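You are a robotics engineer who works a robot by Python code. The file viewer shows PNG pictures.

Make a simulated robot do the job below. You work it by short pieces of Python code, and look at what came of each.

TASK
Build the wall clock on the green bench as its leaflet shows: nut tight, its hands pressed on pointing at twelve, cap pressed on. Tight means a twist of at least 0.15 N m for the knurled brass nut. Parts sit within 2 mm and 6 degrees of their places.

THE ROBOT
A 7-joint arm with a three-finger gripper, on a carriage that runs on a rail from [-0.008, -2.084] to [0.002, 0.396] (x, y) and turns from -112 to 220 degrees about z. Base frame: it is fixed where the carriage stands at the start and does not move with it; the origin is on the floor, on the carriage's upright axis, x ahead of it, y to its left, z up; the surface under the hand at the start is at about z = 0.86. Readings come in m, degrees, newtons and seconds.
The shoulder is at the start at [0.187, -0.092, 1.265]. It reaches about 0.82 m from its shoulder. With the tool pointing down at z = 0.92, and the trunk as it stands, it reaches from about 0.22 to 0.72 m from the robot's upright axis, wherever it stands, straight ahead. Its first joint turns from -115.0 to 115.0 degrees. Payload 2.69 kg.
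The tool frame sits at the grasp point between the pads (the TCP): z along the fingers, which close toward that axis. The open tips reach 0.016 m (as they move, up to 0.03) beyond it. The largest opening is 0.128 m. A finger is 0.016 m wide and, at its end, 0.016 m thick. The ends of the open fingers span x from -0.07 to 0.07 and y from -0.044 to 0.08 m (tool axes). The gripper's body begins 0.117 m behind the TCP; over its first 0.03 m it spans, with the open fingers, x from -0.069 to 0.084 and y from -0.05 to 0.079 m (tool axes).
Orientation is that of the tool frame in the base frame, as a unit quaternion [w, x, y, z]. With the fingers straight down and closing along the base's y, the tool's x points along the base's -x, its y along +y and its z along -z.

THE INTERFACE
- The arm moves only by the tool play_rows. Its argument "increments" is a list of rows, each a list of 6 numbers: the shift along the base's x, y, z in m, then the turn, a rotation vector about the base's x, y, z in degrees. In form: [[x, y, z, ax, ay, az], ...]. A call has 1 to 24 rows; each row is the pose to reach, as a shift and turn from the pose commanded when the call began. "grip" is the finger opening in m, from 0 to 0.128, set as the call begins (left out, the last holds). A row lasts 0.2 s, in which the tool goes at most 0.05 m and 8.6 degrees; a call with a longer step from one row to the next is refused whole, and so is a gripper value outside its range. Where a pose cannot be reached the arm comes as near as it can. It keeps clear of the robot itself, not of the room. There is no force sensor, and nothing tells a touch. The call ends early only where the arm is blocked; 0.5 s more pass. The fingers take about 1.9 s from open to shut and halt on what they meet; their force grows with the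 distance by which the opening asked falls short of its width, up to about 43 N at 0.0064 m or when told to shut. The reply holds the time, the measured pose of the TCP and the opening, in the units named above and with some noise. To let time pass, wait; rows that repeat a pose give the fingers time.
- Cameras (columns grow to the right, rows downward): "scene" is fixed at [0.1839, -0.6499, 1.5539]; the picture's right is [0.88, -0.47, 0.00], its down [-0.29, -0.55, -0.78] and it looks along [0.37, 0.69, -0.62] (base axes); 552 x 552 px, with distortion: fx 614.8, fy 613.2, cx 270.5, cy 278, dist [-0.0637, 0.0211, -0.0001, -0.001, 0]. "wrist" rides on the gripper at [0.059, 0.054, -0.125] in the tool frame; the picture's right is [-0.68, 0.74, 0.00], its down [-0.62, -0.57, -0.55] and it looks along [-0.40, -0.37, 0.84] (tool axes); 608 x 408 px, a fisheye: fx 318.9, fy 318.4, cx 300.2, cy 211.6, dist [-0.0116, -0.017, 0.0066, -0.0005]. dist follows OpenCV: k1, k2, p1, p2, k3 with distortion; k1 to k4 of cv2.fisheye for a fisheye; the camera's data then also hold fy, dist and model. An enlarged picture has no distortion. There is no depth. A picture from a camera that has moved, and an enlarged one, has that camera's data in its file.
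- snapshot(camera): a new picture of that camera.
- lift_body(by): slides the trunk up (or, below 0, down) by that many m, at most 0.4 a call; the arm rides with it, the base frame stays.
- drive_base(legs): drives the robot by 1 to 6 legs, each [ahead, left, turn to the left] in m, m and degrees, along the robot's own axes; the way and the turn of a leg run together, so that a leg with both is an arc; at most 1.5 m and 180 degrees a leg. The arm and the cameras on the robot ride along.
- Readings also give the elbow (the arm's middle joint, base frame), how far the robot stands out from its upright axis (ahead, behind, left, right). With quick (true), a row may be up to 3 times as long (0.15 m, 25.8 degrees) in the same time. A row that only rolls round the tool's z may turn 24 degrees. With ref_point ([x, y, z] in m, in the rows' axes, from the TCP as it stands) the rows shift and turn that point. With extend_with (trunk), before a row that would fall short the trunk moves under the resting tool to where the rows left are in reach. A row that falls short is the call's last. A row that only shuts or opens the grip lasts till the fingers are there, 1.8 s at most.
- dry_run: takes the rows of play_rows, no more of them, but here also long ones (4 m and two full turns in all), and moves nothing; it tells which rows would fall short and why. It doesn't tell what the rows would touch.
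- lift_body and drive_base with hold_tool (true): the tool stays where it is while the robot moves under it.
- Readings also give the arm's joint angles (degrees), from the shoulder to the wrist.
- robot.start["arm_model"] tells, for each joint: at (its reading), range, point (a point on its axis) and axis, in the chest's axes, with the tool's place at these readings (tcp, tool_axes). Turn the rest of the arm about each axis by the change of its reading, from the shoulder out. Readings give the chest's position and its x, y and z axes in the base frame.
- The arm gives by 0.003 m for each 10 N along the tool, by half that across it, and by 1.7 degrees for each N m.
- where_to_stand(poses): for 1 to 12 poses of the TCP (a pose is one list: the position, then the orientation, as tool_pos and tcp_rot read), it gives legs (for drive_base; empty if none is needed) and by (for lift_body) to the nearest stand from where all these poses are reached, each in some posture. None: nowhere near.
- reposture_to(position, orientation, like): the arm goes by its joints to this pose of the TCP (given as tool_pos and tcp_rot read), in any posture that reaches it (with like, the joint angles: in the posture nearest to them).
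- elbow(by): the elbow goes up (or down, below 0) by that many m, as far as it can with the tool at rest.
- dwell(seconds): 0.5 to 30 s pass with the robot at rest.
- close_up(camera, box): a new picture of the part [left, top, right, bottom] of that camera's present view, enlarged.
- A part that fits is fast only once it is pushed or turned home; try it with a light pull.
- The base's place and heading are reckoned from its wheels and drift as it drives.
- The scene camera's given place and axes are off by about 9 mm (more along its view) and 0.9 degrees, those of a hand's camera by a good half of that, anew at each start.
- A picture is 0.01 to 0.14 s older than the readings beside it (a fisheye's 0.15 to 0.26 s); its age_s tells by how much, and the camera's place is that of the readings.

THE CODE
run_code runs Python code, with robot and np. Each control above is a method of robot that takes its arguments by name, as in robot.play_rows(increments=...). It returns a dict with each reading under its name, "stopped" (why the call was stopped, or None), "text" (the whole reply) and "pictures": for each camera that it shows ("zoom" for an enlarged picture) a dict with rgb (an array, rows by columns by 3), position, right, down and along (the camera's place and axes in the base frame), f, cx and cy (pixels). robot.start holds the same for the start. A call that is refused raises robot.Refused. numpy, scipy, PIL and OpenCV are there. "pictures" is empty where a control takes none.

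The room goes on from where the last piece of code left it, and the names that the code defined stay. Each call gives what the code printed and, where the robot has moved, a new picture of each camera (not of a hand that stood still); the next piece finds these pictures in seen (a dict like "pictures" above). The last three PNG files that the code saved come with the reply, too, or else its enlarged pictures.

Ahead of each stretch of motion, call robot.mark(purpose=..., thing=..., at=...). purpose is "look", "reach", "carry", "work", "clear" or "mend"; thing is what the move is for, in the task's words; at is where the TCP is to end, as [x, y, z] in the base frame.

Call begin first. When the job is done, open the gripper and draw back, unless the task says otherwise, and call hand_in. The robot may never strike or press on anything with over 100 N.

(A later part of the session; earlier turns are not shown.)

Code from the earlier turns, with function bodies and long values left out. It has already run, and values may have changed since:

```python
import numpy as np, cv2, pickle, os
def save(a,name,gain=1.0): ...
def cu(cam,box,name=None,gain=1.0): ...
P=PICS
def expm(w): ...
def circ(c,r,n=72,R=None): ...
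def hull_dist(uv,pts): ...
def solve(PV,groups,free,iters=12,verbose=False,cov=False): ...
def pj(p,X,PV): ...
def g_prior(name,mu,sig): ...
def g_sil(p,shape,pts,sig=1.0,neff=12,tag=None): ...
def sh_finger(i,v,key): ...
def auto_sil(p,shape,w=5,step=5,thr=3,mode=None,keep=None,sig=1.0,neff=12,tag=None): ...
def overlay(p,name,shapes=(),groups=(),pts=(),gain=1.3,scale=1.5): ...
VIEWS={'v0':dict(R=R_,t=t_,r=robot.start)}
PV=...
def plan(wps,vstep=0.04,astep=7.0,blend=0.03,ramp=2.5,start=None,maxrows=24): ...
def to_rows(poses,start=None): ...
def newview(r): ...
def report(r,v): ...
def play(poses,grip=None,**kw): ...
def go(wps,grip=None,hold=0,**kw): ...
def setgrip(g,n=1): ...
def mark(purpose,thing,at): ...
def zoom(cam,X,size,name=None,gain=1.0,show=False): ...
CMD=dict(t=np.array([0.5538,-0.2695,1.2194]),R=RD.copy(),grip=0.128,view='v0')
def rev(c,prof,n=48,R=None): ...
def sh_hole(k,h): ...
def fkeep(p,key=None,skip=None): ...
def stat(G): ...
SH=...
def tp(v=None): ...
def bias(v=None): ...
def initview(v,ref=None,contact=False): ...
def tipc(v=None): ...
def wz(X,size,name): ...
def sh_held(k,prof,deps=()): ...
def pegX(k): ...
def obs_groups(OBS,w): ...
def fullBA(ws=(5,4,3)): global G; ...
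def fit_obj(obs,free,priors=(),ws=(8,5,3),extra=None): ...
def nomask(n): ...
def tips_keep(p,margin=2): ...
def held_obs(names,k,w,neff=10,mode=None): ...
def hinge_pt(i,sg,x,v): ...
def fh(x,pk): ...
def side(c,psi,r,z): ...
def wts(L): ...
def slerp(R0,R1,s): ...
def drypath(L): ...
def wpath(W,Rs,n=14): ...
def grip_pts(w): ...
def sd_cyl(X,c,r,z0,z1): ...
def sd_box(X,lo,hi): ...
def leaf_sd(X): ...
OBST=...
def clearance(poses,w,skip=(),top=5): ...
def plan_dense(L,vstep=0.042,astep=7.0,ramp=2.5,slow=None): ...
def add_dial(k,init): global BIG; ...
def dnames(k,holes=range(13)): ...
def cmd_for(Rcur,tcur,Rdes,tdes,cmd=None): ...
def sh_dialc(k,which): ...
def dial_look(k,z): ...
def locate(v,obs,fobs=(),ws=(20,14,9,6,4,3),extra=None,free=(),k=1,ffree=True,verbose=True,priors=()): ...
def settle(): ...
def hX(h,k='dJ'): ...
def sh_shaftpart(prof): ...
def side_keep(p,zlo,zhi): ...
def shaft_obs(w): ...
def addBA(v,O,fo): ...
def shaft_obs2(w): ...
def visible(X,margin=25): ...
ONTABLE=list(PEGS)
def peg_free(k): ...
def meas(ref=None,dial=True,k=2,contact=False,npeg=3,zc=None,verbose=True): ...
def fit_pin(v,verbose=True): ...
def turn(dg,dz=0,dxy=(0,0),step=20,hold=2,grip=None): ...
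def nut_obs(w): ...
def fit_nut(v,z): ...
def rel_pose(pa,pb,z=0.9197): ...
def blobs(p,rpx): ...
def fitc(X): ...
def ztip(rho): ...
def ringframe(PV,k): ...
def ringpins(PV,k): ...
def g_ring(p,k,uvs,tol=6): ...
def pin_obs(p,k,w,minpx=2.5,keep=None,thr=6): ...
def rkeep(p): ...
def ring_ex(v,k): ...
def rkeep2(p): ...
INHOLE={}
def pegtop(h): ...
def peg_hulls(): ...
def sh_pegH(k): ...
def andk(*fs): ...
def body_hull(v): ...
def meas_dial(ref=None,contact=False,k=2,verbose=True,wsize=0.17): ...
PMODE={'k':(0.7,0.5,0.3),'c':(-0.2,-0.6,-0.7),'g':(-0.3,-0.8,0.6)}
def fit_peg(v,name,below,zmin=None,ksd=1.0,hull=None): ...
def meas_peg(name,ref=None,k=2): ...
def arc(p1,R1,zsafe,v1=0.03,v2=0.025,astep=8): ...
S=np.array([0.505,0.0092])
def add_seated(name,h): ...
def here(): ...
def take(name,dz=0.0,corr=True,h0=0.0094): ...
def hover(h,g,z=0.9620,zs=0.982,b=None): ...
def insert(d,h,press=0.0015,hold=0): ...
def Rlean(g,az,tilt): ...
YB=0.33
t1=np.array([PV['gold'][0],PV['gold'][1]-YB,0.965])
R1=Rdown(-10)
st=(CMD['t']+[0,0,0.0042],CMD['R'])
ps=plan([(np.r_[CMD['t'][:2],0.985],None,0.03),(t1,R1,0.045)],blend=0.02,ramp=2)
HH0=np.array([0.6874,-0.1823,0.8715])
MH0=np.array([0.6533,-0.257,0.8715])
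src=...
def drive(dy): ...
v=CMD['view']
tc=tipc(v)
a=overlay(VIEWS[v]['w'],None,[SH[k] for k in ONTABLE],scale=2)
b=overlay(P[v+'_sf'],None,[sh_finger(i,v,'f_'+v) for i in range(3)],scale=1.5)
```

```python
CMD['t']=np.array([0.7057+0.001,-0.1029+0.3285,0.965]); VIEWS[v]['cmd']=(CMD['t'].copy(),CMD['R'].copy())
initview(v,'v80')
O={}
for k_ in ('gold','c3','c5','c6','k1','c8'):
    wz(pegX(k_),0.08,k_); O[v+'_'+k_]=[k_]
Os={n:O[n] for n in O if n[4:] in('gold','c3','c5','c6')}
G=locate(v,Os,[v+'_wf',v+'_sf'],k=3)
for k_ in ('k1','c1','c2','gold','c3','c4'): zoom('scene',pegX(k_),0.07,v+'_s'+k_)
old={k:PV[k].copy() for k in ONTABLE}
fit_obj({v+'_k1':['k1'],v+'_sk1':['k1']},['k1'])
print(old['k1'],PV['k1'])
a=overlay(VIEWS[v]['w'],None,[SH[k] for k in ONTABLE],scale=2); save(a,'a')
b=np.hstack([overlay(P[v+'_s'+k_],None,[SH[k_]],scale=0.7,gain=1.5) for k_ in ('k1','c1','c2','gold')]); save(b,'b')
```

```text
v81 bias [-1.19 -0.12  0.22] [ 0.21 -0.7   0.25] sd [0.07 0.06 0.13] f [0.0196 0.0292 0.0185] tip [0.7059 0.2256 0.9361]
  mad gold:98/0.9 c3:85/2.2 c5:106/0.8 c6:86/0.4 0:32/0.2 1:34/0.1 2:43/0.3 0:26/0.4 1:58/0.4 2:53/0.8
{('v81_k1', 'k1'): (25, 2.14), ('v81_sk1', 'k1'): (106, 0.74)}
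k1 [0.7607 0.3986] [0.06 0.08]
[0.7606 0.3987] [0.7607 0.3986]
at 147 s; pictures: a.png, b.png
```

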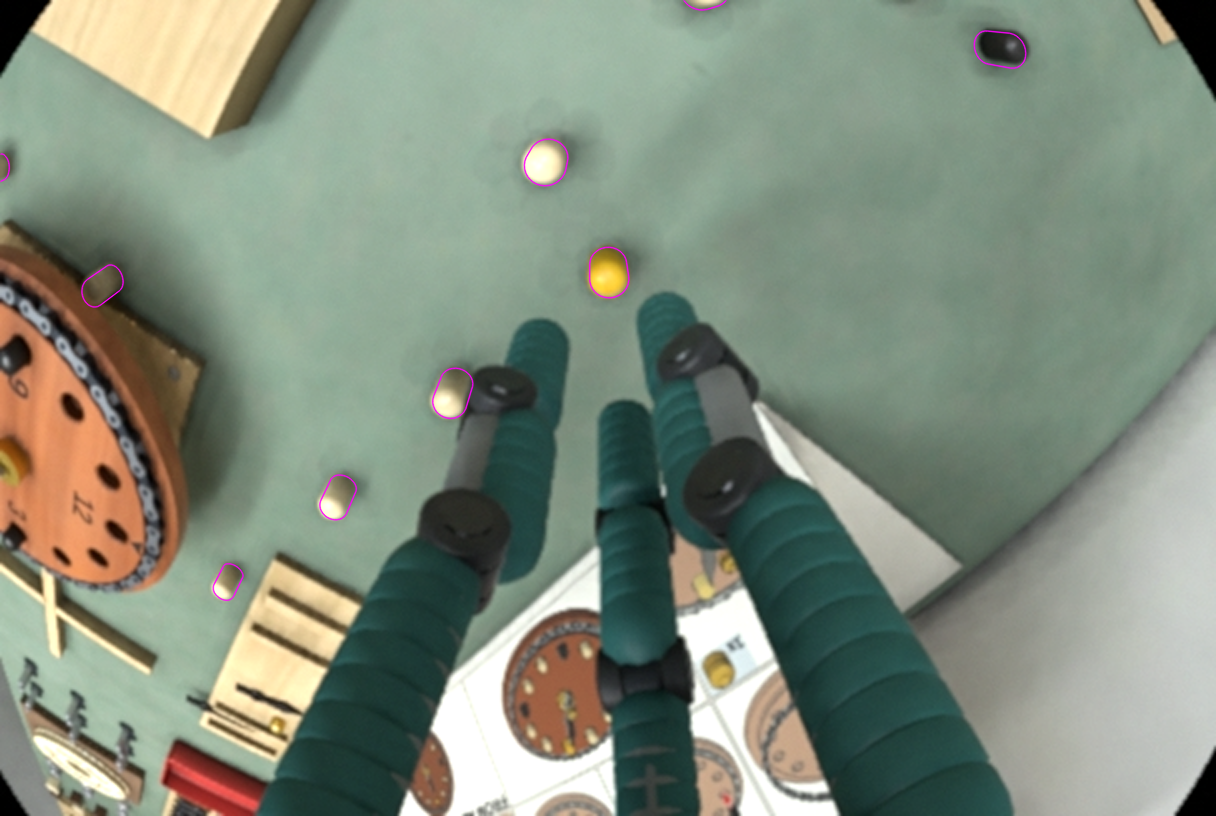

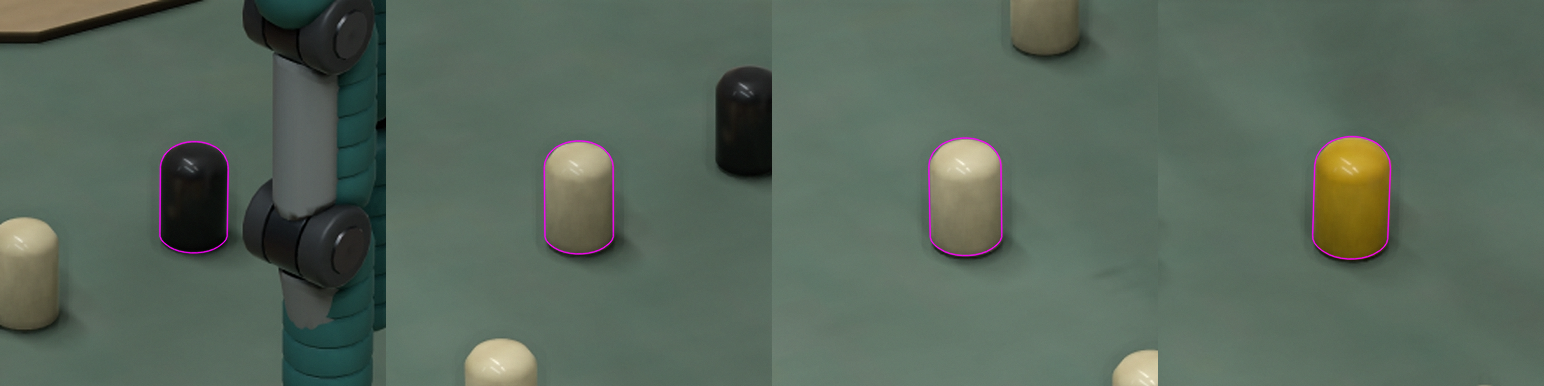

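```python
t1=np.array([0.7064,0.2269,0.8988])
mark('reach','gold peg',t1)
print(robot.dry_run(increments=to_rows(plan([(t1,None)],vstep=0.03,ramp=1.5)))['text'])
go([(t1,None)],vstep=0.03,ramp=1.5,hold=1)
v=meas_peg('gold',ref='v81',k=2.5)
e=tipc()-np.r_[PV['gold'][:2],PV['ztab'][0]+0.0094]
assert np.abs(e).max()<0.003
r=take('gold'); assert 0.0115<r['width']<0.0145
t1,R1=hover(12,-15,b=np.array([-0.0008,0.0,0]))
mark('carry','gold peg to hole 12',np.r_[t1[:2],0.948])
ps=arc(t1,R1,0.98)
c=clearance(ps,0.013,top=5); print(len(ps),c, robot.dry_run(increments=to_rows(ps))['text'])
assert c[0][1]>8
play(ps+[ps[-1]]*2)
v=meas_dial(ref=v,k=3); d=fit_peg(v,'gold',0.0105)
print('peg-hole',((d[:3]-hX(12))*1000).round(2))
```

```text
every row is in reach
v82 t=148.2 stop: None cmd [0.7064 0.2269 0.8988] read-cmd [ 0.4  0.  -0.5] cam-cmd [ 1.  -1.1  0.6] rot [ 0.12 -0.21  0.11] w 0.0232 q [12.2, -4.2, 72.2, 51.5, -17.9, 66.2, -16.3] chest [0.0016, 0.3283, 1.2239]
v82 tip [0.7067 0.2272 0.8685] bias [ 0.39  0.35 -1.05] [-0.19  0.27  0.14] tip-peg [1.  0.  8.7] | c3:75/2.1 c5:103/0.2 0:37/0.2 1:39/0.2 2:39/0.3 0:25/0.3 1:56/0.4 2:60/0.3 gold:186/0.7
v83 t=148.7 stop: None cmd [0.7054 0.2269 0.8995] read-cmd [ 0.4 -0.5  1. ] cam-cmd [-0.3 -0.5  0. ] rot [ 0.1  -0.2   0.07] w 0.0135 q [12.2, -4.3, 71.8, 52.2, -17.7, 65.8, -16.1] chest [0.0016, 0.3284, 1.2238]
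11 [('dial', 12.8, 10), ('table', 18.4, 0), ('c3', 23.8, 0), ('puck', 27.3, 10), ('nut', 38.7, 10)] every row is in reach
v84 t=151.6 stop: None cmd [0.5773 0.0077 0.962 ] read-cmd [-0.8 -1.2  1.3] cam-cmd [-1.2  0.6  1. ] rot [-0.12 -0.24  0.07] w 0.0131 q [29.3, 3.3, 53.3, 77.4, -15.5, 57.6, -33.1] chest [0.0016, 0.3284, 1.2238]
v84 tip [0.5767 0.0066 0.9343] bias [-0.61 -1.04  0.51] [-0.01 -0.08  0.31] dial [0.5053 0.0095 0.919 ] [-1.06  0.01  0.02] ring [-0.5  0.7] | 0:41/0.3 2:52/0.4 0:10/0.2 1:57/0.3 2:54/0.4 scene:80/0.1 wrist:30/0.1 out:86/0.1 all:68/0.3
  peg bottom [0.5768 0.0067 0.9235] tilt [ 0.1 -0.4] below tips 10.9 sd [0.06 0.07 0.06] wf:48/0.2 sf:45/0.1
peg-hole [ 0.25 -1.48  4.49]
at 152 s; pictures: scene, wrist, o1.png
```

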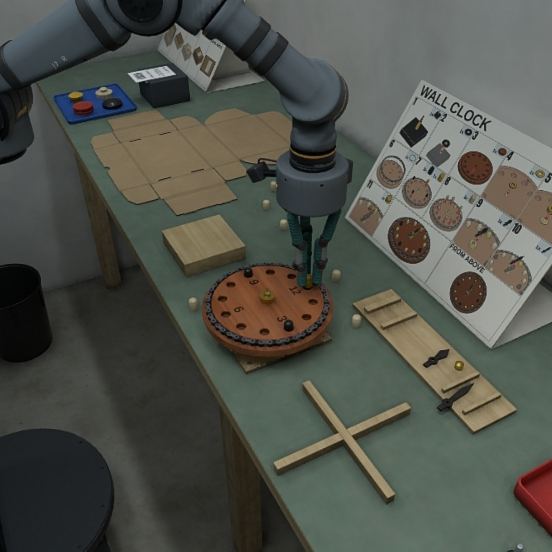

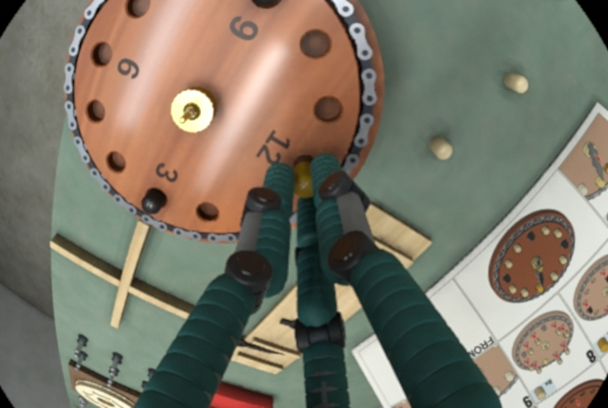

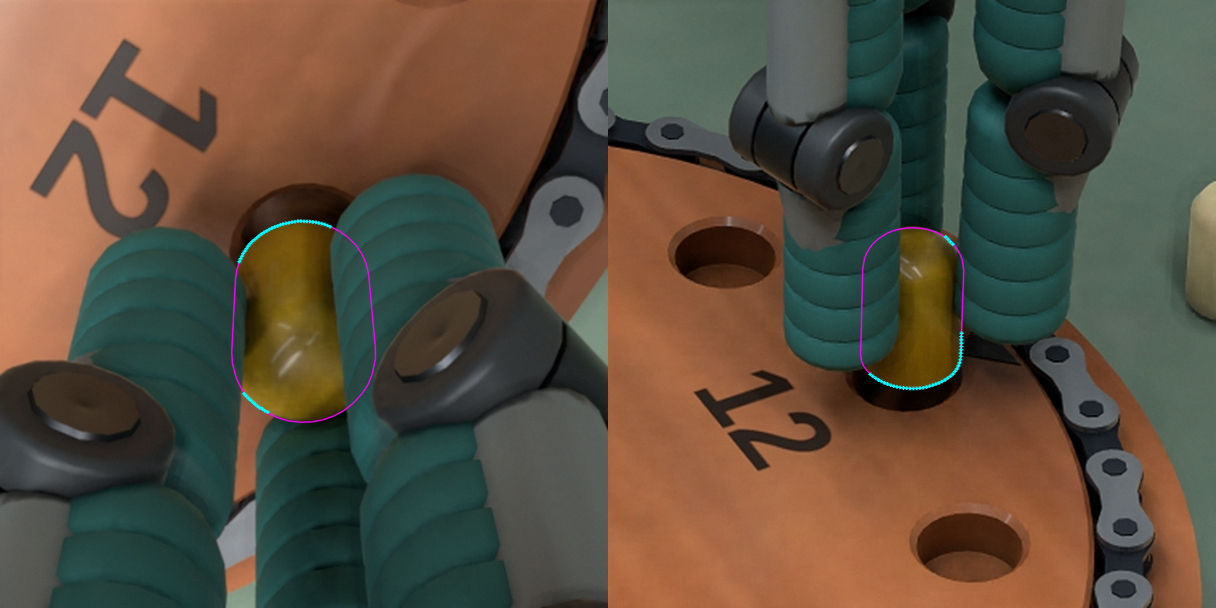

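```python
mark('work','press gold peg into hole 12',np.r_[hX(12)[:2],0.949])
insert(d,12,0.0018,hold=1)
v=meas_dial(ref=v,contact=True,k=3); d2=fit_peg(v,'gold',0.0109,zmin=0.9195)
print('peg-hole',((d2[:3]-hX(12))*1000).round(2))
def lean_path(name,g,az,tilt,b=np.zeros(3),h0=0.0092,zs=0.984):
    R=Rlean(g,az,tilt); n=R[:,2]
    # tool axis passes through the peg's axis at the height of the pads' contact
    c=np.r_[PV[name][:2],PV['ztab'][0]+0.0145]; tip=c+n*(0.0145-h0); t=tip-n*0.0293-b
    p0=CMD['t']; a=np.r_[p0[:2],zs]; bb=t-n*0.05
    return plan([(a,None,0.03),(bb,R,0.045),(t,R,0.025)],blend=[0.018,0.025],astep=8,ramp=2),t,R
for tl in (5,6,7,8,9):
    ps,t1,R1=lean_path('k1',-10,5,tl)
    print(tl,len(ps),robot.dry_run(increments=to_rows(ps))['text'][:300],clearance(ps,0.024,top=5))
```

```text
v85 t=152.7 stop: None cmd [0.577  0.0092 0.9484] read-cmd [-0.9 -0.5  3.5] cam-cmd [-1.   0.4  3.6] rot [-0.19 -0.27  0.15] w 0.0131 q [29.1, 3.4, 54.5, 78.1, -14.8, 55.1, -32.2] chest [0.0003, 0.3277, 1.2232]
v85 tip [0.577  0.0091 0.9229] bias [-0.02  0.03  2.74] [-0.19 -0.06  0.14] dial [0.5054 0.0097 0.919 ] [-0.66  0.    0.08] ring [-0.6  0.7] | 0:40/0.5 2:52/0.3 0:7/0.6 1:57/0.3 2:55/0.3 scene:78/0.2 wrist:32/0.1 out:86/0.2 all:59/0.1
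  peg bottom [0.5769 0.0089 0.9121] tilt [-0.5 -0.1] below tips 10.8 sd [0.54 0.53 0.19] wf:11/0.2 sf:4/0.2
peg-hole [ 0.27  0.06 -6.82]
5 15 every row is in reach [('k1', 4.5, 14), ('dial', 5.5, 0), ('table', 6.8, 14), ('c1', 11.7, 13), ('puck', 20.0, 0)]
6 15 every row is in reach [('k1', 4.4, 14), ('dial', 5.5, 0), ('table', 6.4, 14), ('c1', 11.5, 13), ('puck', 20.0, 0)]
7 15 every row is in reach [('k1', 4.4, 14), ('dial', 5.5, 0), ('table', 5.9, 14), ('c1', 11.3, 13), ('puck', 20.0, 0)]
8 15 every row is in reach [('k1', 4.4, 14), ('table', 5.4, 14), ('dial', 5.5, 0), ('c1', 11.2, 13), ('puck', 20.0, 0)]
9 15 every row is in reach [('k1', 4.4, 14), ('table', 5.0, 14), ('dial', 5.5, 0), ('c1', 11.0, 13), ('puck', 20.0, 0)]
at 153 s; pictures: scene, wrist, o1.png
```

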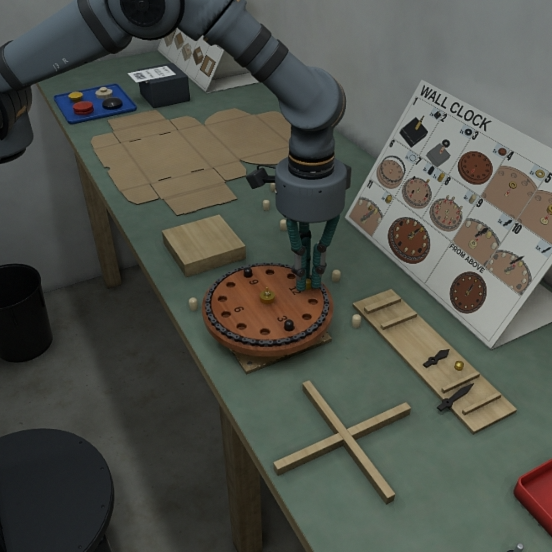

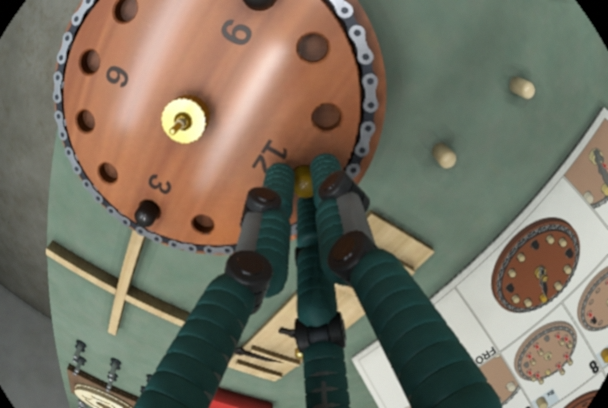

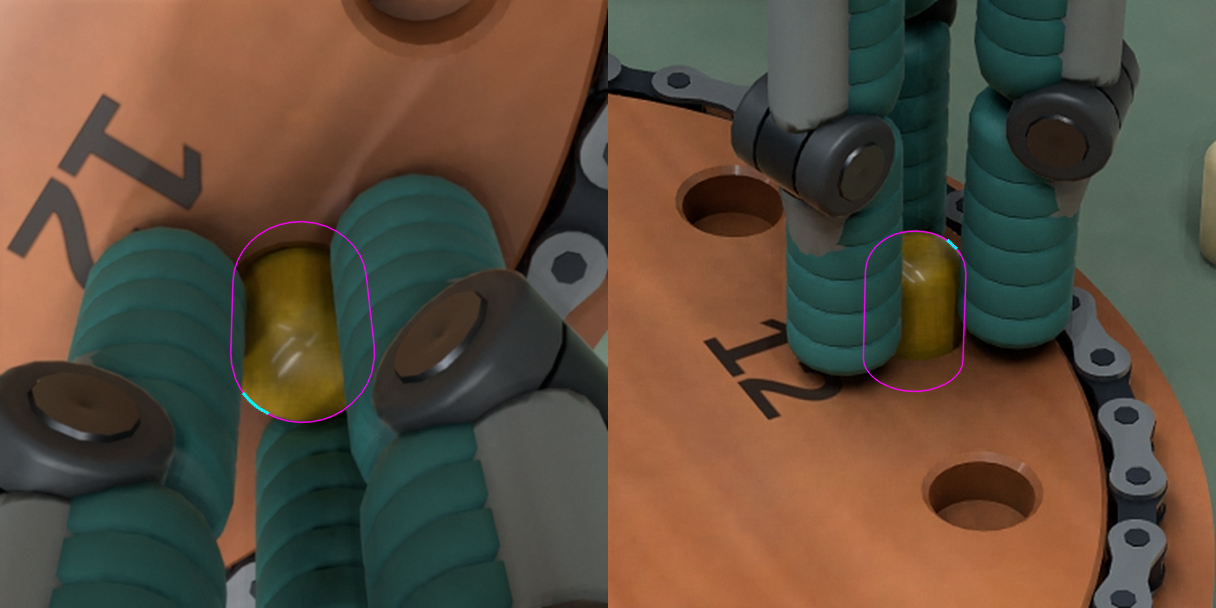

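```python
add_seated('gold',12)
mark('clear','gold peg in hole 12',np.r_[CMD['t'][:2],0.975])
setgrip(0.024)
ps,t1,R1=lean_path('k1',-10,5,6,b=np.array([0,0,-0.0008]))
mark('reach','black peg',t1)
play(ps+[ps[-1]]*2)
v=meas_peg('k1',ref='v82',k=3)
```

```text
v86 t=153.5 stop: None cmd [0.577  0.0092 0.9484] read-cmd [0.4 0.2 0.3] cam-cmd [-0.1 -0.6  2.4] rot [ 0.08 -0.29  0.09] w 0.0243 q [29.2, 3.4, 54.8, 77.7, -14.6, 55.5, -32.6] chest [0.0004, 0.326, 1.2249]
v87 t=157.1 stop: None cmd [0.7582 0.3984 0.899 ] read-cmd [-1.3 -1.4  0.5] cam-cmd [-1.6 -2.4  1.3] rot [ 0.31 -0.1  -0.04] w 0.0244 q [-2.7, -3.8, 78.5, 37.1, -18.7, 68.7, -2.4] chest [0.0007, 0.3258, 1.2249]
v87 tip [0.7598 0.3983 0.8706] bias [-1.77 -0.5   0.87] [ 0.25 -0.69  0.42] tip-peg [-0.9 -0.3 10.8] | c1:26/2.3 c2:90/0.5 0:30/0.3 1:41/0.3 2:43/0.4 0:27/0.5 1:59/0.7 2:58/1.3 k1:145/1.5
at 157 s; pictures: scene, wrist, o1.png
```

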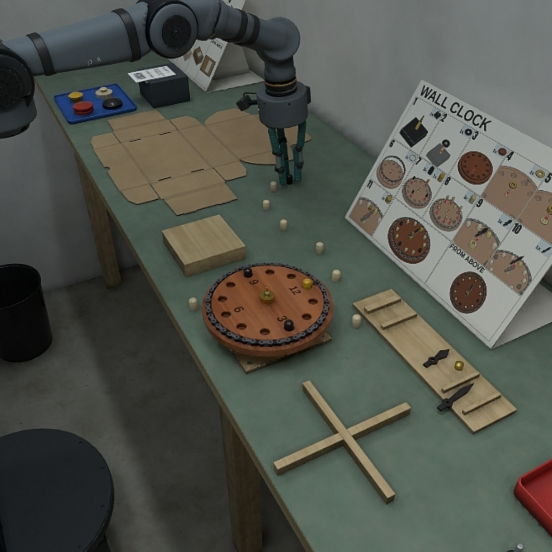

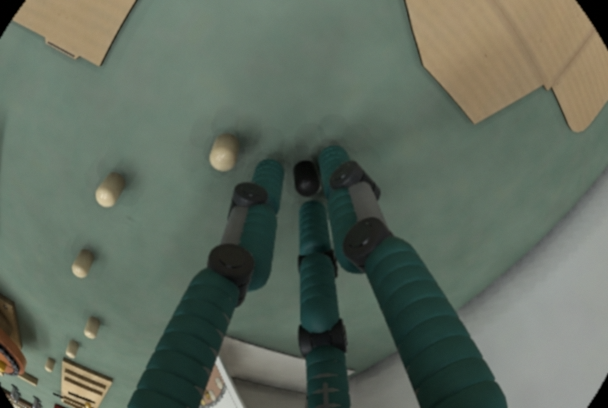

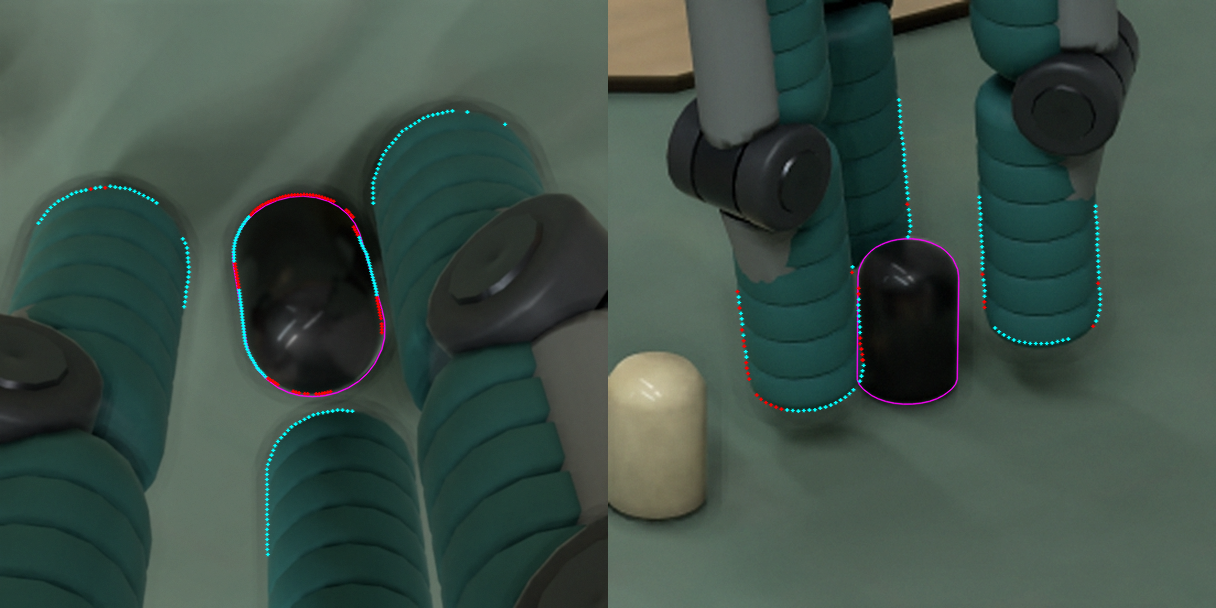

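```python
play([(CMD['t']+[0.0014,0.0003,-0.0020],CMD['R'].copy())])
r=take('k1',corr=False); assert 0.0115<r['width']<0.0148
t1,R1=hover(6,-15,b=np.array([-0.0008,-0.001,0]),z=0.9625)
mark('carry','black peg to hole 6',np.r_[t1[:2],0.948])
p0=CMD['t']; n=CMD['R'][:,2]
ps=plan([(p0-n*0.055,None,0.03),(np.r_[t1[:2],0.985],R1,0.045),(t1,R1,0.025)],blend=[0.025,0.012],astep=8,ramp=2)
def peg_clear(ps,below=0.011):
    out={}
    for i,(t,R) in enumerate(densify(ps)):
        X=circ(t+R[:,2]*(0.0283+below),0.007,12)
        for k,f in OBST.items():
            dd=f(X).min()
            if k not in out or dd<out[k][0]: out[k]=(dd,i/4)
    return [(k,round(float(d)*1000,1),i) for k,(d,i) in sorted(out.items(),key=lambda a:a[1][0])[:5]]
def densify(ps,n=4):
    L=[here()]+list(ps); return [(a[0]+(b[0]-a[0])*s,b[1]) for a,b in zip(L[:-1],L[1:]) for s in np.arange(1,n+1)/n]
c=clearance(densify(ps),0.013,top=5); pc=peg_clear(ps); dr=robot.dry_run(increments=to_rows(ps))['text']; print(len(ps),c,pc,dr)
assert c[0][1]>6 and dr.startswith('every') and all(x[1]>8 for x in pc if x[0] not in('table','dial'))
play(ps+[ps[-1]]*2)
v=meas_dial(ref='v84',k=3); d=fit_peg(v,'k1',0.0105)
print('peg-hole',((d[:3]-hX(6))*1000).round(2))
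```

```text
v88 t=157.6 stop: None cmd [0.7596 0.3987 0.897 ] read-cmd [-0.8 -0.5  0.7] cam-cmd [-1.  -1.6  0.7] rot [ 0.31 -0.16 -0.05] w 0.0244 q [-2.9, -3.6, 79.5, 35.3, -19.0, 69.6, -2.7] chest [0.0012, 0.3284, 1.2246]
v89 t=158.8 stop: None cmd [0.7596 0.3987 0.897 ] read-cmd [-0.8 -0.4  1. ] cam-cmd [-1.  -1.5  1. ] rot [ 0.31 -0.18 -0.04] w 0.0133 q [-2.9, -3.6, 79.5, 35.2, -19.0, 69.7, -2.8] chest [0.0009, 0.3284, 1.2246]
16 [('table', 8.3, 0), ('dial', 13.3, 63), ('p9', 15.4, 44), ('c1', 18.3, 2), ('puck', 27.8, 63)] [('table', 0.1, 0.0), ('dial', 2.7, 15.75), ('p9', 6.6, 11.5), ('puck', 17.2, 15.75), ('c1', 31.9, 2.0)] every row is in reach
Traceback (most recent call last):
  File "code124", line 18, in <module>
    assert c[0][1]>6 and dr.startswith('every') and all(x[1]>8 for x in pc if x[0] not in('table','dial'))
           ^^^^^^^^^^^^^^^^^^^^^^^^^^^^^^^^^^^^^^^^^^^^^^^^^^^^^^^^^^^^^^^^^^^^^^^^^^^^^^^^^^^^^^^^^^^^^^^
AssertionError
at 159 s; pictures: scene, wrist
```

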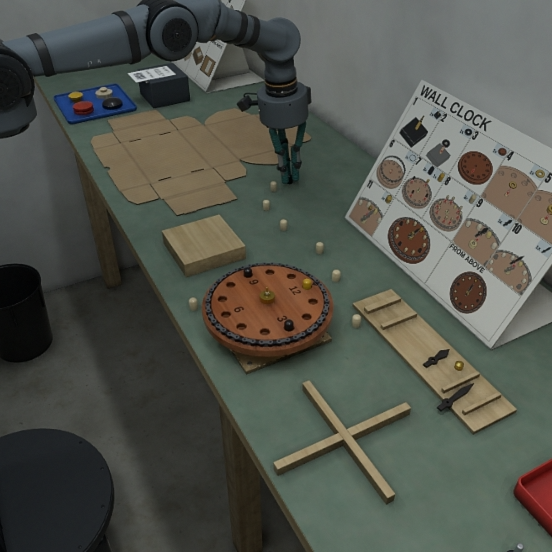

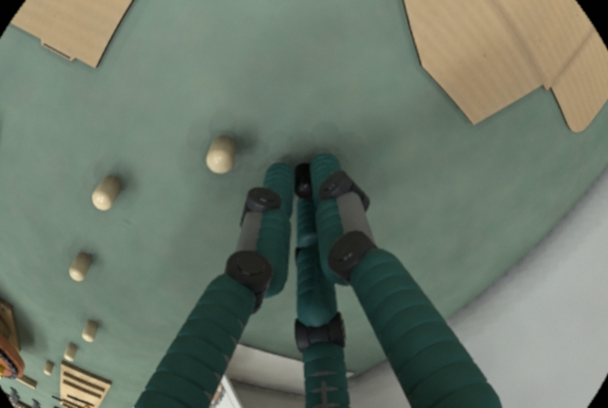

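```python
ps=plan([(p0-n*0.088,None,0.035),(np.r_[t1[:2],0.988],R1,0.045),(t1,R1,0.025)],blend=[0.04,0.014],astep=8,ramp=2)
c=clearance(densify(ps),0.013,top=5); pc=peg_clear(ps); dr=robot.dry_run(increments=to_rows(ps))['text']; print(len(ps),c,pc,dr)
assert c[0][1]>6 and dr.startswith('every') and all(x[1]>8 for x in pc if x[0] not in('table','dial'))
play(ps+[ps[-1]]*2)
v=meas_dial(ref='v84',k=3); d=fit_peg(v,'k1',0.0105)
print('peg-hole',((d[:3]-hX(6))*1000).round(2))
```

```text
17 [('table', 8.6, 0), ('dial', 13.3, 67), ('c1', 18.3, 2), ('p9', 25.7, 46), ('puck', 27.8, 67)] [('table', 0.3, 0.0), ('dial', 2.7, 16.75), ('p9', 15.9, 12.0), ('puck', 17.2, 16.75), ('c1', 33.3, 1.5)] every row is in reach
v90 t=162.7 stop: None cmd [0.4351 0.0115 0.9625] read-cmd [ 0.3 -0.4 -1.3] cam-cmd [-0.1  0.1 -0.6] rot [ 0.02 -0.28  0.21] w 0.0133 q [37.5, 4.0, 36.3, 117.4, -7.5, 30.5, -34.7] chest [0.001, 0.3282, 1.2246]
v90 tip [0.4354 0.012  0.933 ] bias [ 0.24  0.44 -1.29] [ 0.2  -0.17  0.43] dial [0.5054 0.0096 0.919 ] [-0.65  0.01  0.02] ring [-0.3  0.5] | 0:41/0.4 2:52/0.3 0:4/1.3 1:56/0.3 2:53/0.2 scene:74/0.1 wrist:32/0.1 out:86/0.1 all:76/0.3
  peg bottom [0.4361 0.0113 0.9218] tilt [ 0.3 -2.7] below tips 11.2 sd [0.08 0.11 0.1 ] wf:35/0.3 sf:5/1.6
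peg-hole [1.89 0.86 2.77]
at 163 s; pictures: scene, wrist, o1.png
```

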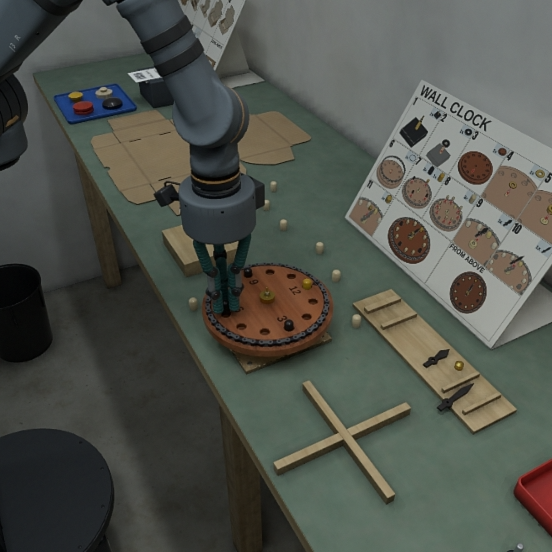

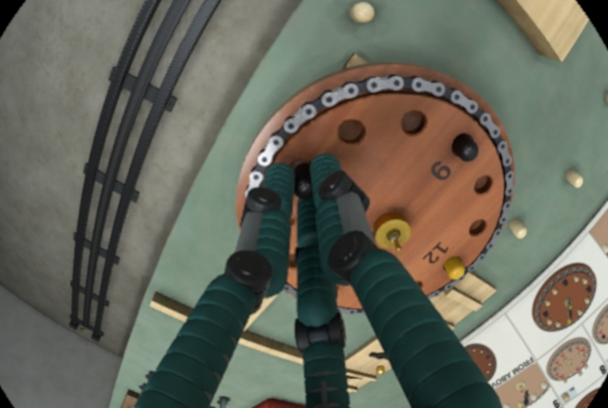

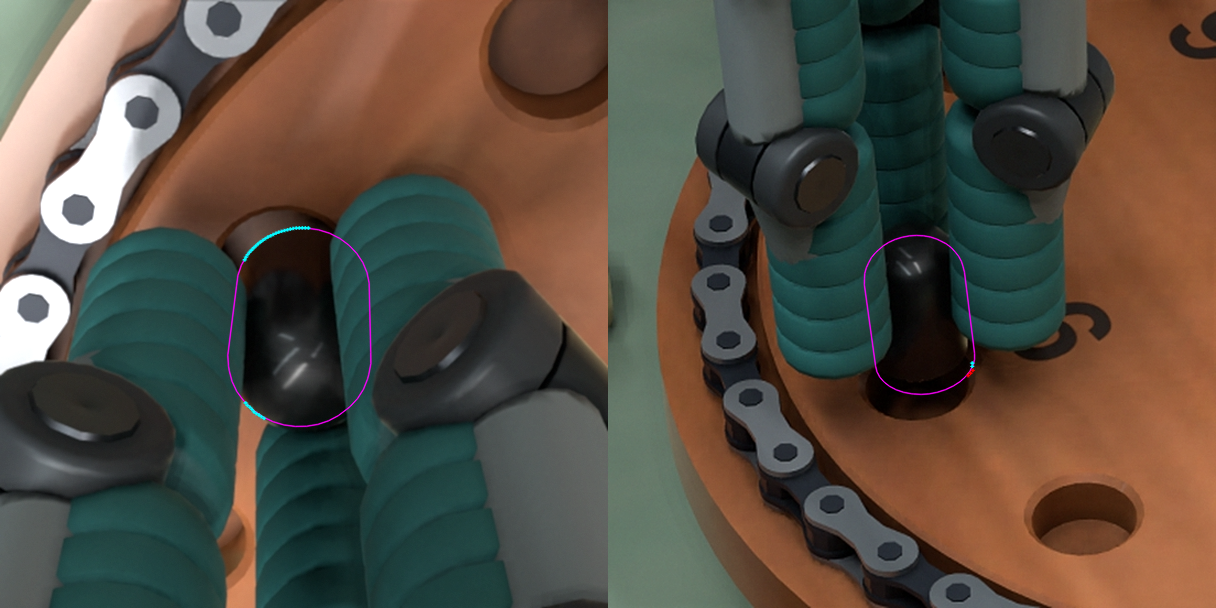

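```python
def bright(p,g=0.5): return dict(p,rgb=(255*(p['rgb']/255.)**g).astype(np.uint8))
k='pg_'+v; c=PV[k][:3]+[0,0,0.008]
ps_=zoom('scene',c,0.04,v+'_s2'); pw=wz(c,0.035,'w2')
a=overlay(bright(ps_,0.55),None,[SH[k],SH['dJh6']],gain=1.0,scale=1.4); b=overlay(bright(pw,0.55),None,[SH[k],SH['dJh6']],gain=1.0,scale=1.27)
save(np.hstack([a[:770,:770],b[:770,:770]]),'a')
save(np.hstack([cv2.resize(bright(ps_,0.55)['rgb'],(770,770),interpolation=cv2.INTER_CUBIC),cv2.resize(bright(pw,0.55)['rgb'],(770,770),interpolation=cv2.INTER_CUBIC)]),'b')
```

```text
at 163 s; pictures: a.png, b.png
```

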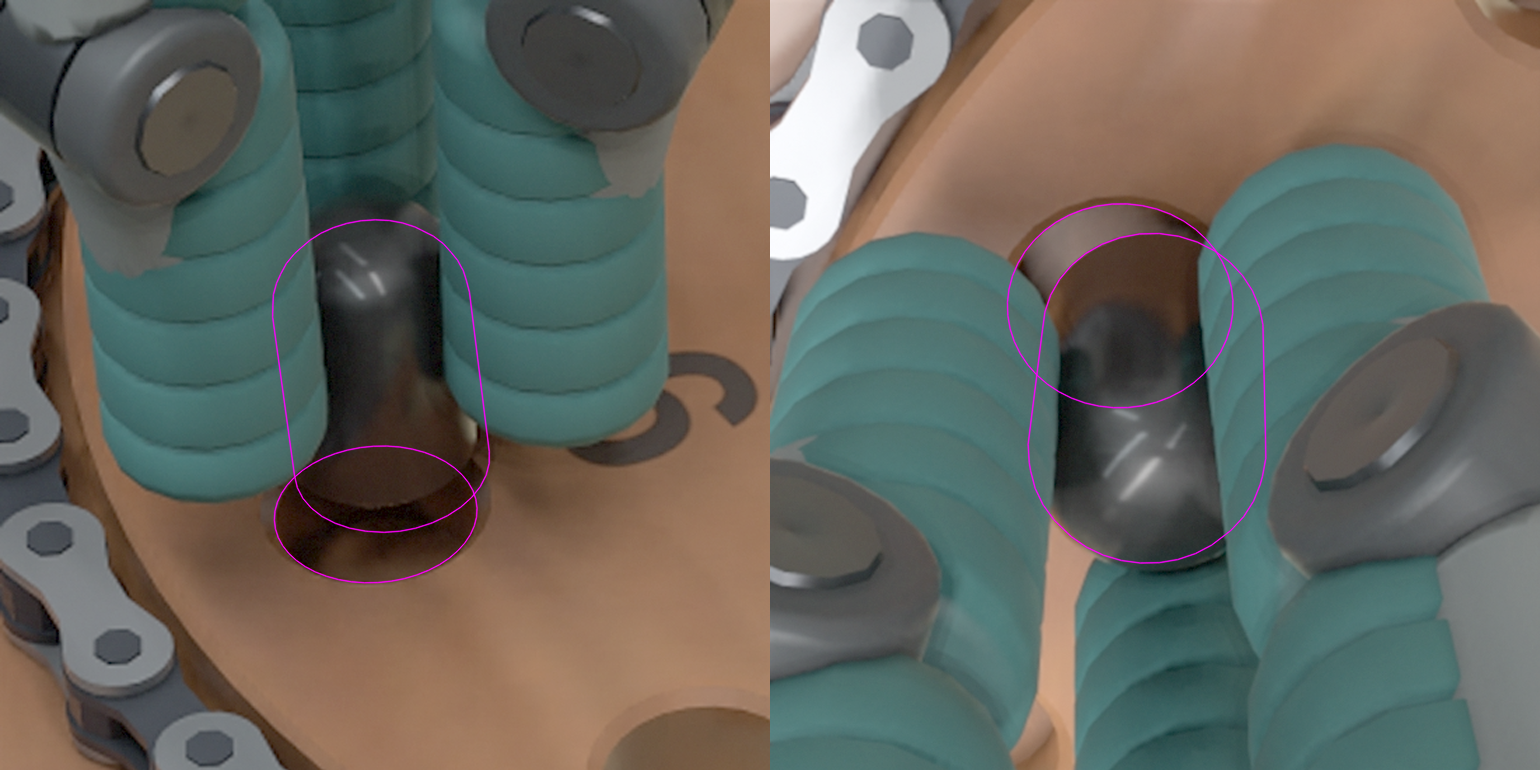

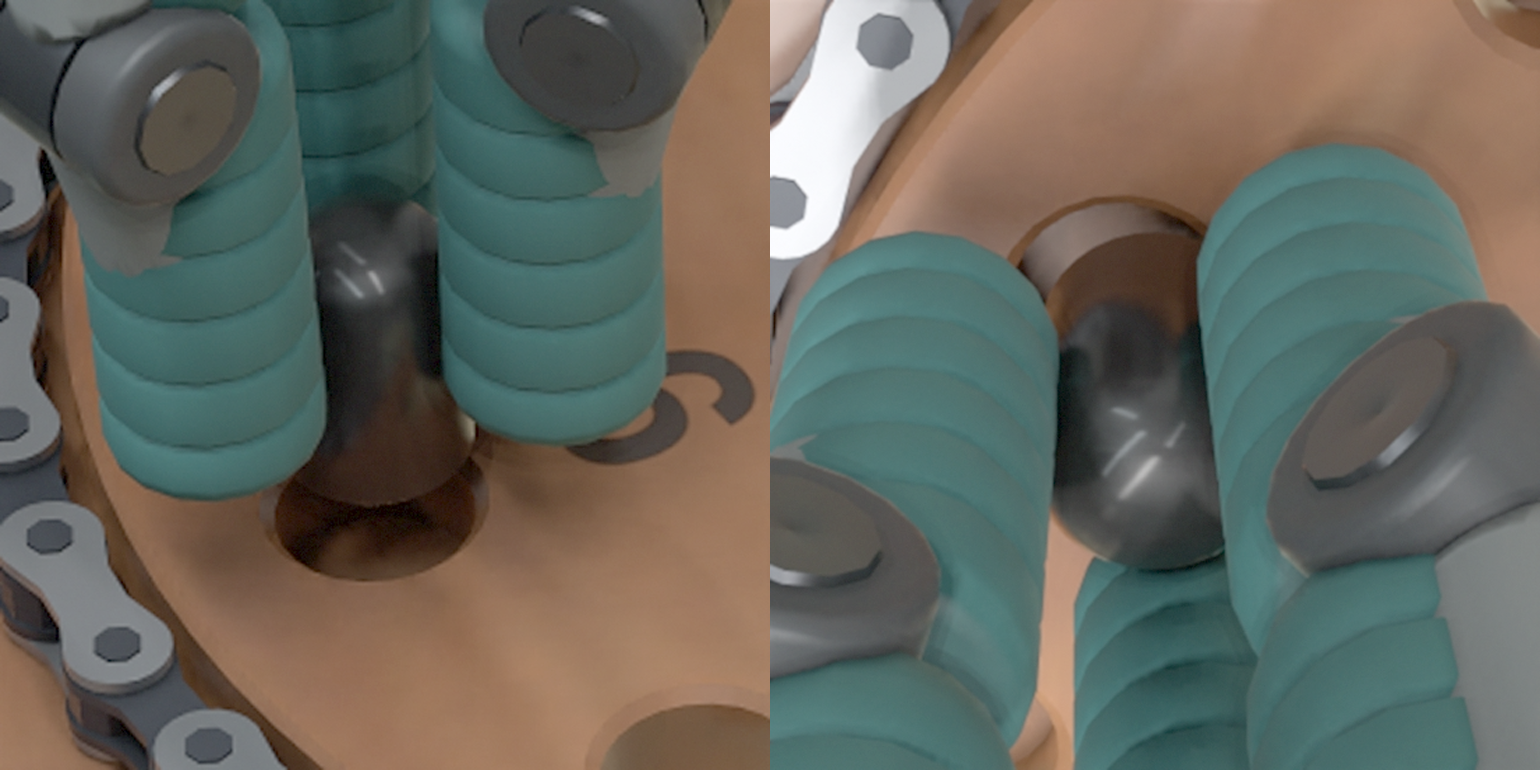

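```python
sp=(np.array([(310,489),(340,501),(375,506),(410,500),(440,485),(465,462),(475,435),(340,204),(375,197),(410,201),(432,213)],float)+.5)*552/770-.5
wp=(np.array([(1047,295),(1060,270),(1085,249),(1115,237),(1150,232),(1180,233),(1056,515),(1075,543),(1105,561),(1140,570),(1180,570),(1215,557)],float)-[770,0]+.5)*608/770-.5
G=[g_sil(ps_,SH[k],sp,sig=1.5),g_sil(pw,SH[k],wp,sig=1.5)]
for g in G: g['c']=5
R,t=tp(v)
def cen(PV):
    d=PV[k]; c=d[:3]+expm([d[3],d[4],0])@[0,0,0.014]; return (R.T@(c-t))[:2]/0.0003
c,sd=solve(PV,G+[dict(f=cen,deps=[k])],[k],10,cov=True)
d=PV[k].copy(); print(d[:3],np.degrees(d[3:]),sd[k],[g['f'](PV).round(1) for g in G],'below',tipc(v)-d[:3])
print('peg-hole',((d[:3]-hX(6))*1000).round(2))
a=overlay(bright(ps_,0.55),None,[SH[k],SH['dJh6']],gain=1.0,scale=1.4); b=overlay(bright(pw,0.55),None,[SH[k],SH['dJh6']],gain=1.0,scale=1.27)
save(np.hstack([a[:770,:770],b[:770,:770]]),'a')
```

```text
[0.4354 0.0123 0.9235] [2.0314 1.2195] [0.0001 0.0001 0.0001 0.0098 0.009 ] [array([-0.5, -0.6, -0.2, -0.5, -1.3, -0.4,  1.2, -2.2, -1. ,  0.2, -0.2]), array([ 0.2,  1.3,  0.6, -0.5, -0.9, -0. , -1.7,  0.7,  0.1, -0.2,  0.5,  0. ])] below [-0.     -0.0003  0.0095]
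peg-hole [1.21 1.83 4.47]
at 163 s; pictures: a.png
```

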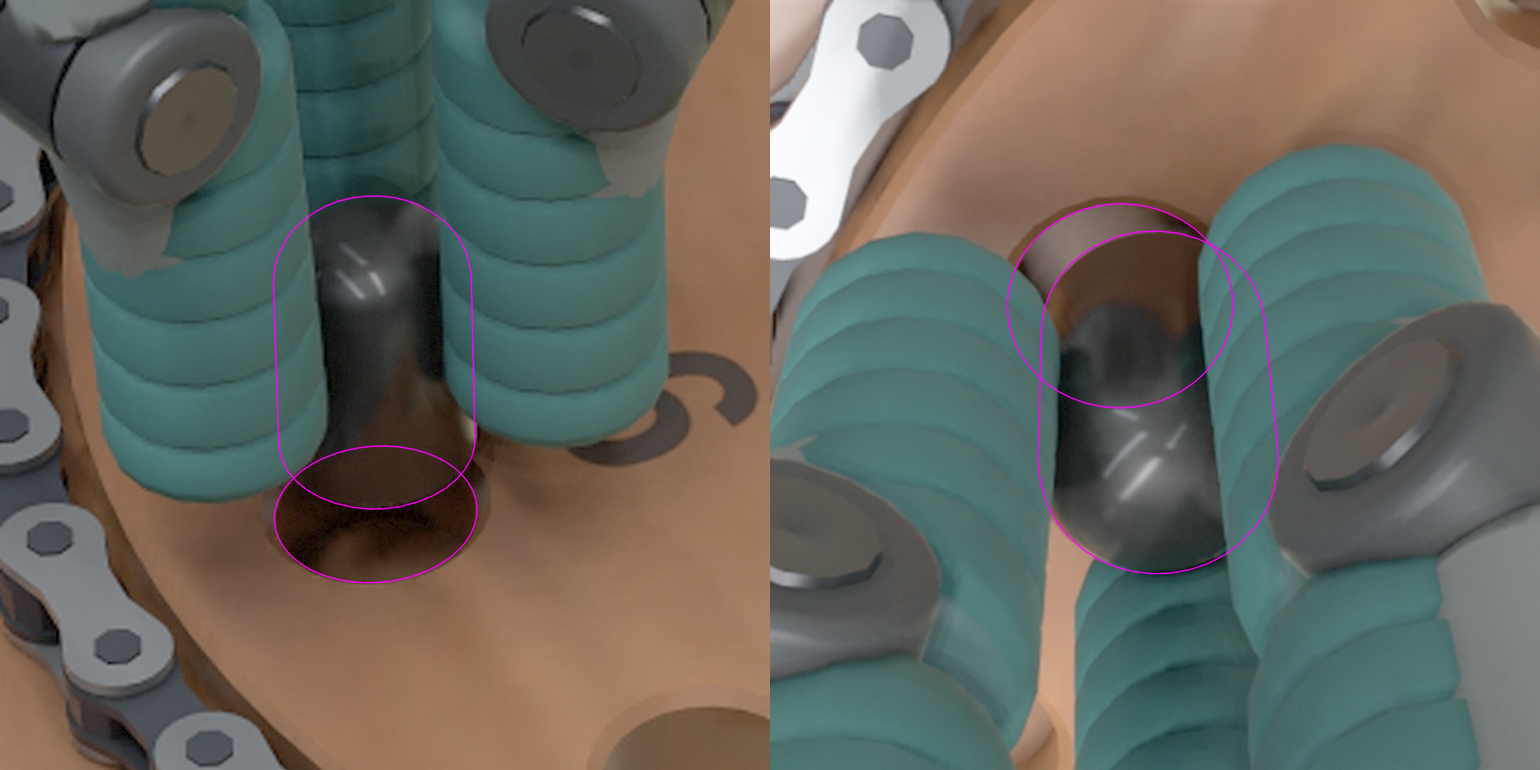

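```python
mark('work','press black peg into hole 6',np.r_[hX(6)[:2],0.949])
insert(d,6,0.0014,hold=1)
v=meas_dial(ref=v,contact=True,k=3); d2=fit_peg(v,'k1',0.0095,zmin=0.9195)
print('peg-hole',((d2[:3]-hX(6))*1000).round(2),'bottom from tips',tipc(v)[2]-0.0095)
```

```text
v91 t=163.8 stop: None cmd [0.4338 0.0096 0.9493] read-cmd [ 0.6 -0.1  0.5] cam-cmd [0.3 0.3 0.3] rot [ 0.01 -0.28  0.12] w 0.0133 q [37.6, 4.2, 38.3, 117.3, -6.9, 28.2, -34.5] chest [0.0009, 0.3284, 1.2247]
v91 tip [0.434  0.0096 0.9219] bias [ 0.02 -0.1   0.83] [ 0.09 -0.23  0.29] dial [0.5053 0.0095 0.919 ] [-0.43  0.02  0.01] ring [-0.4  0.5] | 0:41/0.4 2:51/0.5 0:4/1.4 1:55/0.4 2:53/0.8 scene:66/0.2 wrist:30/0.2 out:86/0.1 all:72/0.2
  peg bottom [0.434  0.0096 0.9125] tilt [-0.  -0.3] below tips 9.4 sd [0.56 0.53 0.4 ] wf:9/0.1
peg-hole [-0.08 -0.48 -6.57] bottom from tips 0.9123762734897906
at 164 s; pictures: scene, wrist, o1.png
```

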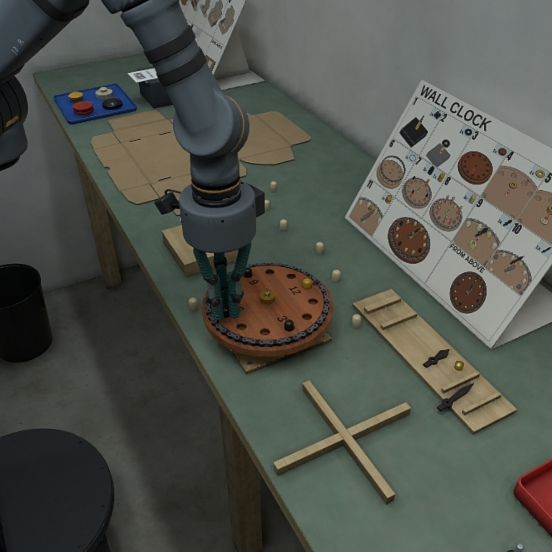

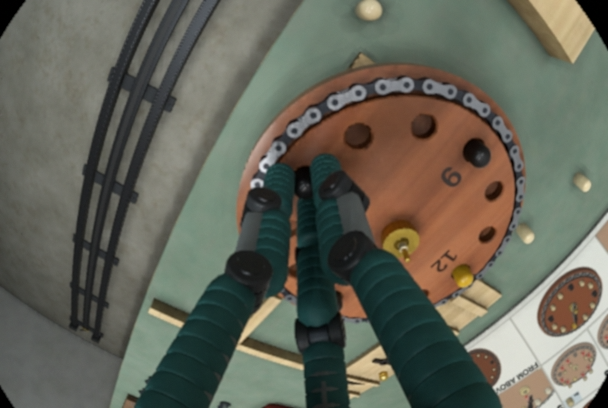

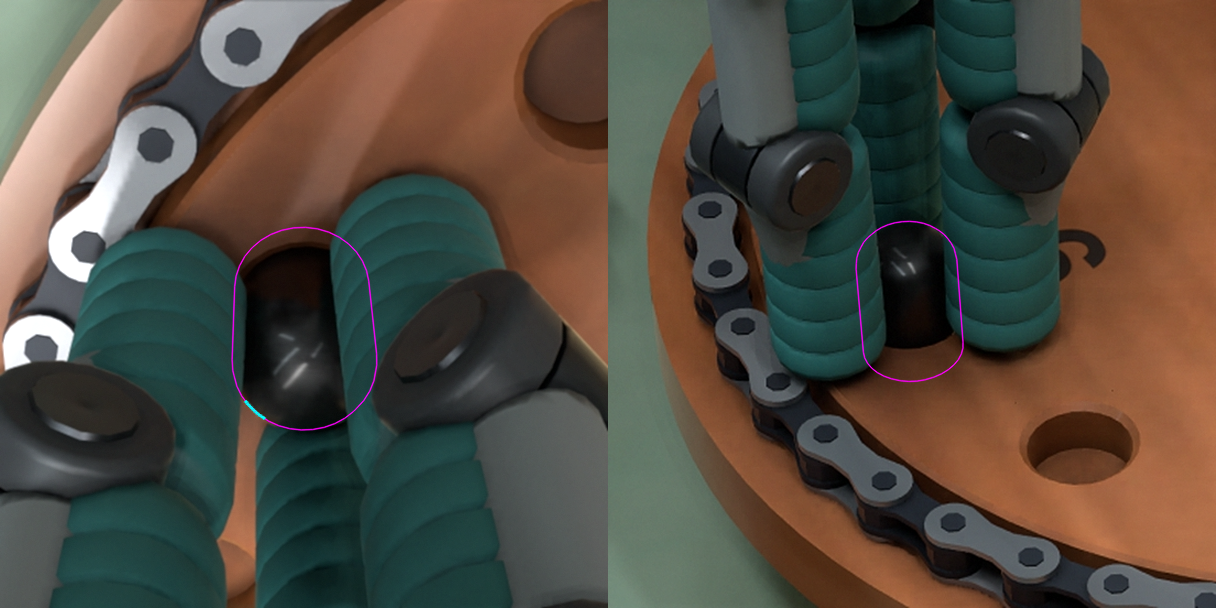

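```python
src='''
def peg_height(h,show=None,wrist=True,verbose=True):
    v=CMD['view']; k='seat%d'%h; c=hX(h); PV[k]=np.r_[c[:2],0.9118,0,0]; SH[k]=sh_pegH(k); p0=PV[k].copy()
    pics=[zoom('scene',c+[0,0,0.005],0.05,v+'_sp%d'%h)]
    if wrist and visible(c+[0,0,0.01]): pics.append(wz(c+[0,0,0.005],0.05,'wp%d'%h))
    for w in (12,8,5,4):
        G=[]
        for p in pics:
            Hh=pj(p,rev(np.r_[PV[k][:2],0.9195],[(0.0075,0.003),(0.0075,0.02)]),PV); H0=pj(p,circ(np.r_[PV[k][:2],0.9195],0.0085,24),PV)
            kp=andk(fkeep(p),lambda pts,N,Hh=Hh,H0=H0:(hull_dist(Hh,pts)<0)&(hull_dist(H0,pts)>0))
            G.append(auto_sil(p,SH[k],w=w,step=3,thr=2,mode=PMODE[INHOLE[h][0]],keep=kp,sig=1.0,neff=10,tag=(p['cam'],h)))
        G=[g for g in G if g]
        for g in G: g['c']=max(1.5,w/3)
        c_,sd=solve(PV,G+[g_prior(k,p0,[0.0002,0.0002,0.003,0.015,0.015])],[k],5,cov=True)
    d=PV[k]
    if verbose: print('hole',h,INHOLE[h],'off',((d[:2]-c[:2])*1000).round(2),'bottom z %.4f +-%.2f'%(d[2],sd[k][2]*1000),'tilt',np.degrees(d[3:]).round(1),' '.join('%s:%d/%.1f'%(g['tag'][0],len(g['pts']),np.median(abs(g['f'](PV)))) for g in G))
    return np.vstack([cv2.resize(overlay(p,None,[SH[k]],G,gain=1.6,scale=1),(400,400)) for p in (pics*2)[:2]])
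'''
open('lib8.py','a').write(src); exec(src)
save(np.hstack([peg_height(h) for h in (9,3,12)]),'a')
```

```text
hole 9 k3 off [-0.11 -0.16] bottom z 0.9121 +-0.10 tilt [ 0.6 -0.2] scene:43/0.7 wrist:88/0.7
hole 3 k2 off [-0.07  0.05] bottom z 0.9123 +-0.27 tilt [-0.1 -0.3] scene:94/0.6
hole 12 gold off [0.   0.06] bottom z 0.9125 +-0.06 tilt [-0.2 -0.2] scene:91/0.3 wrist:106/0.6
at 164 s; pictures: a.png
```

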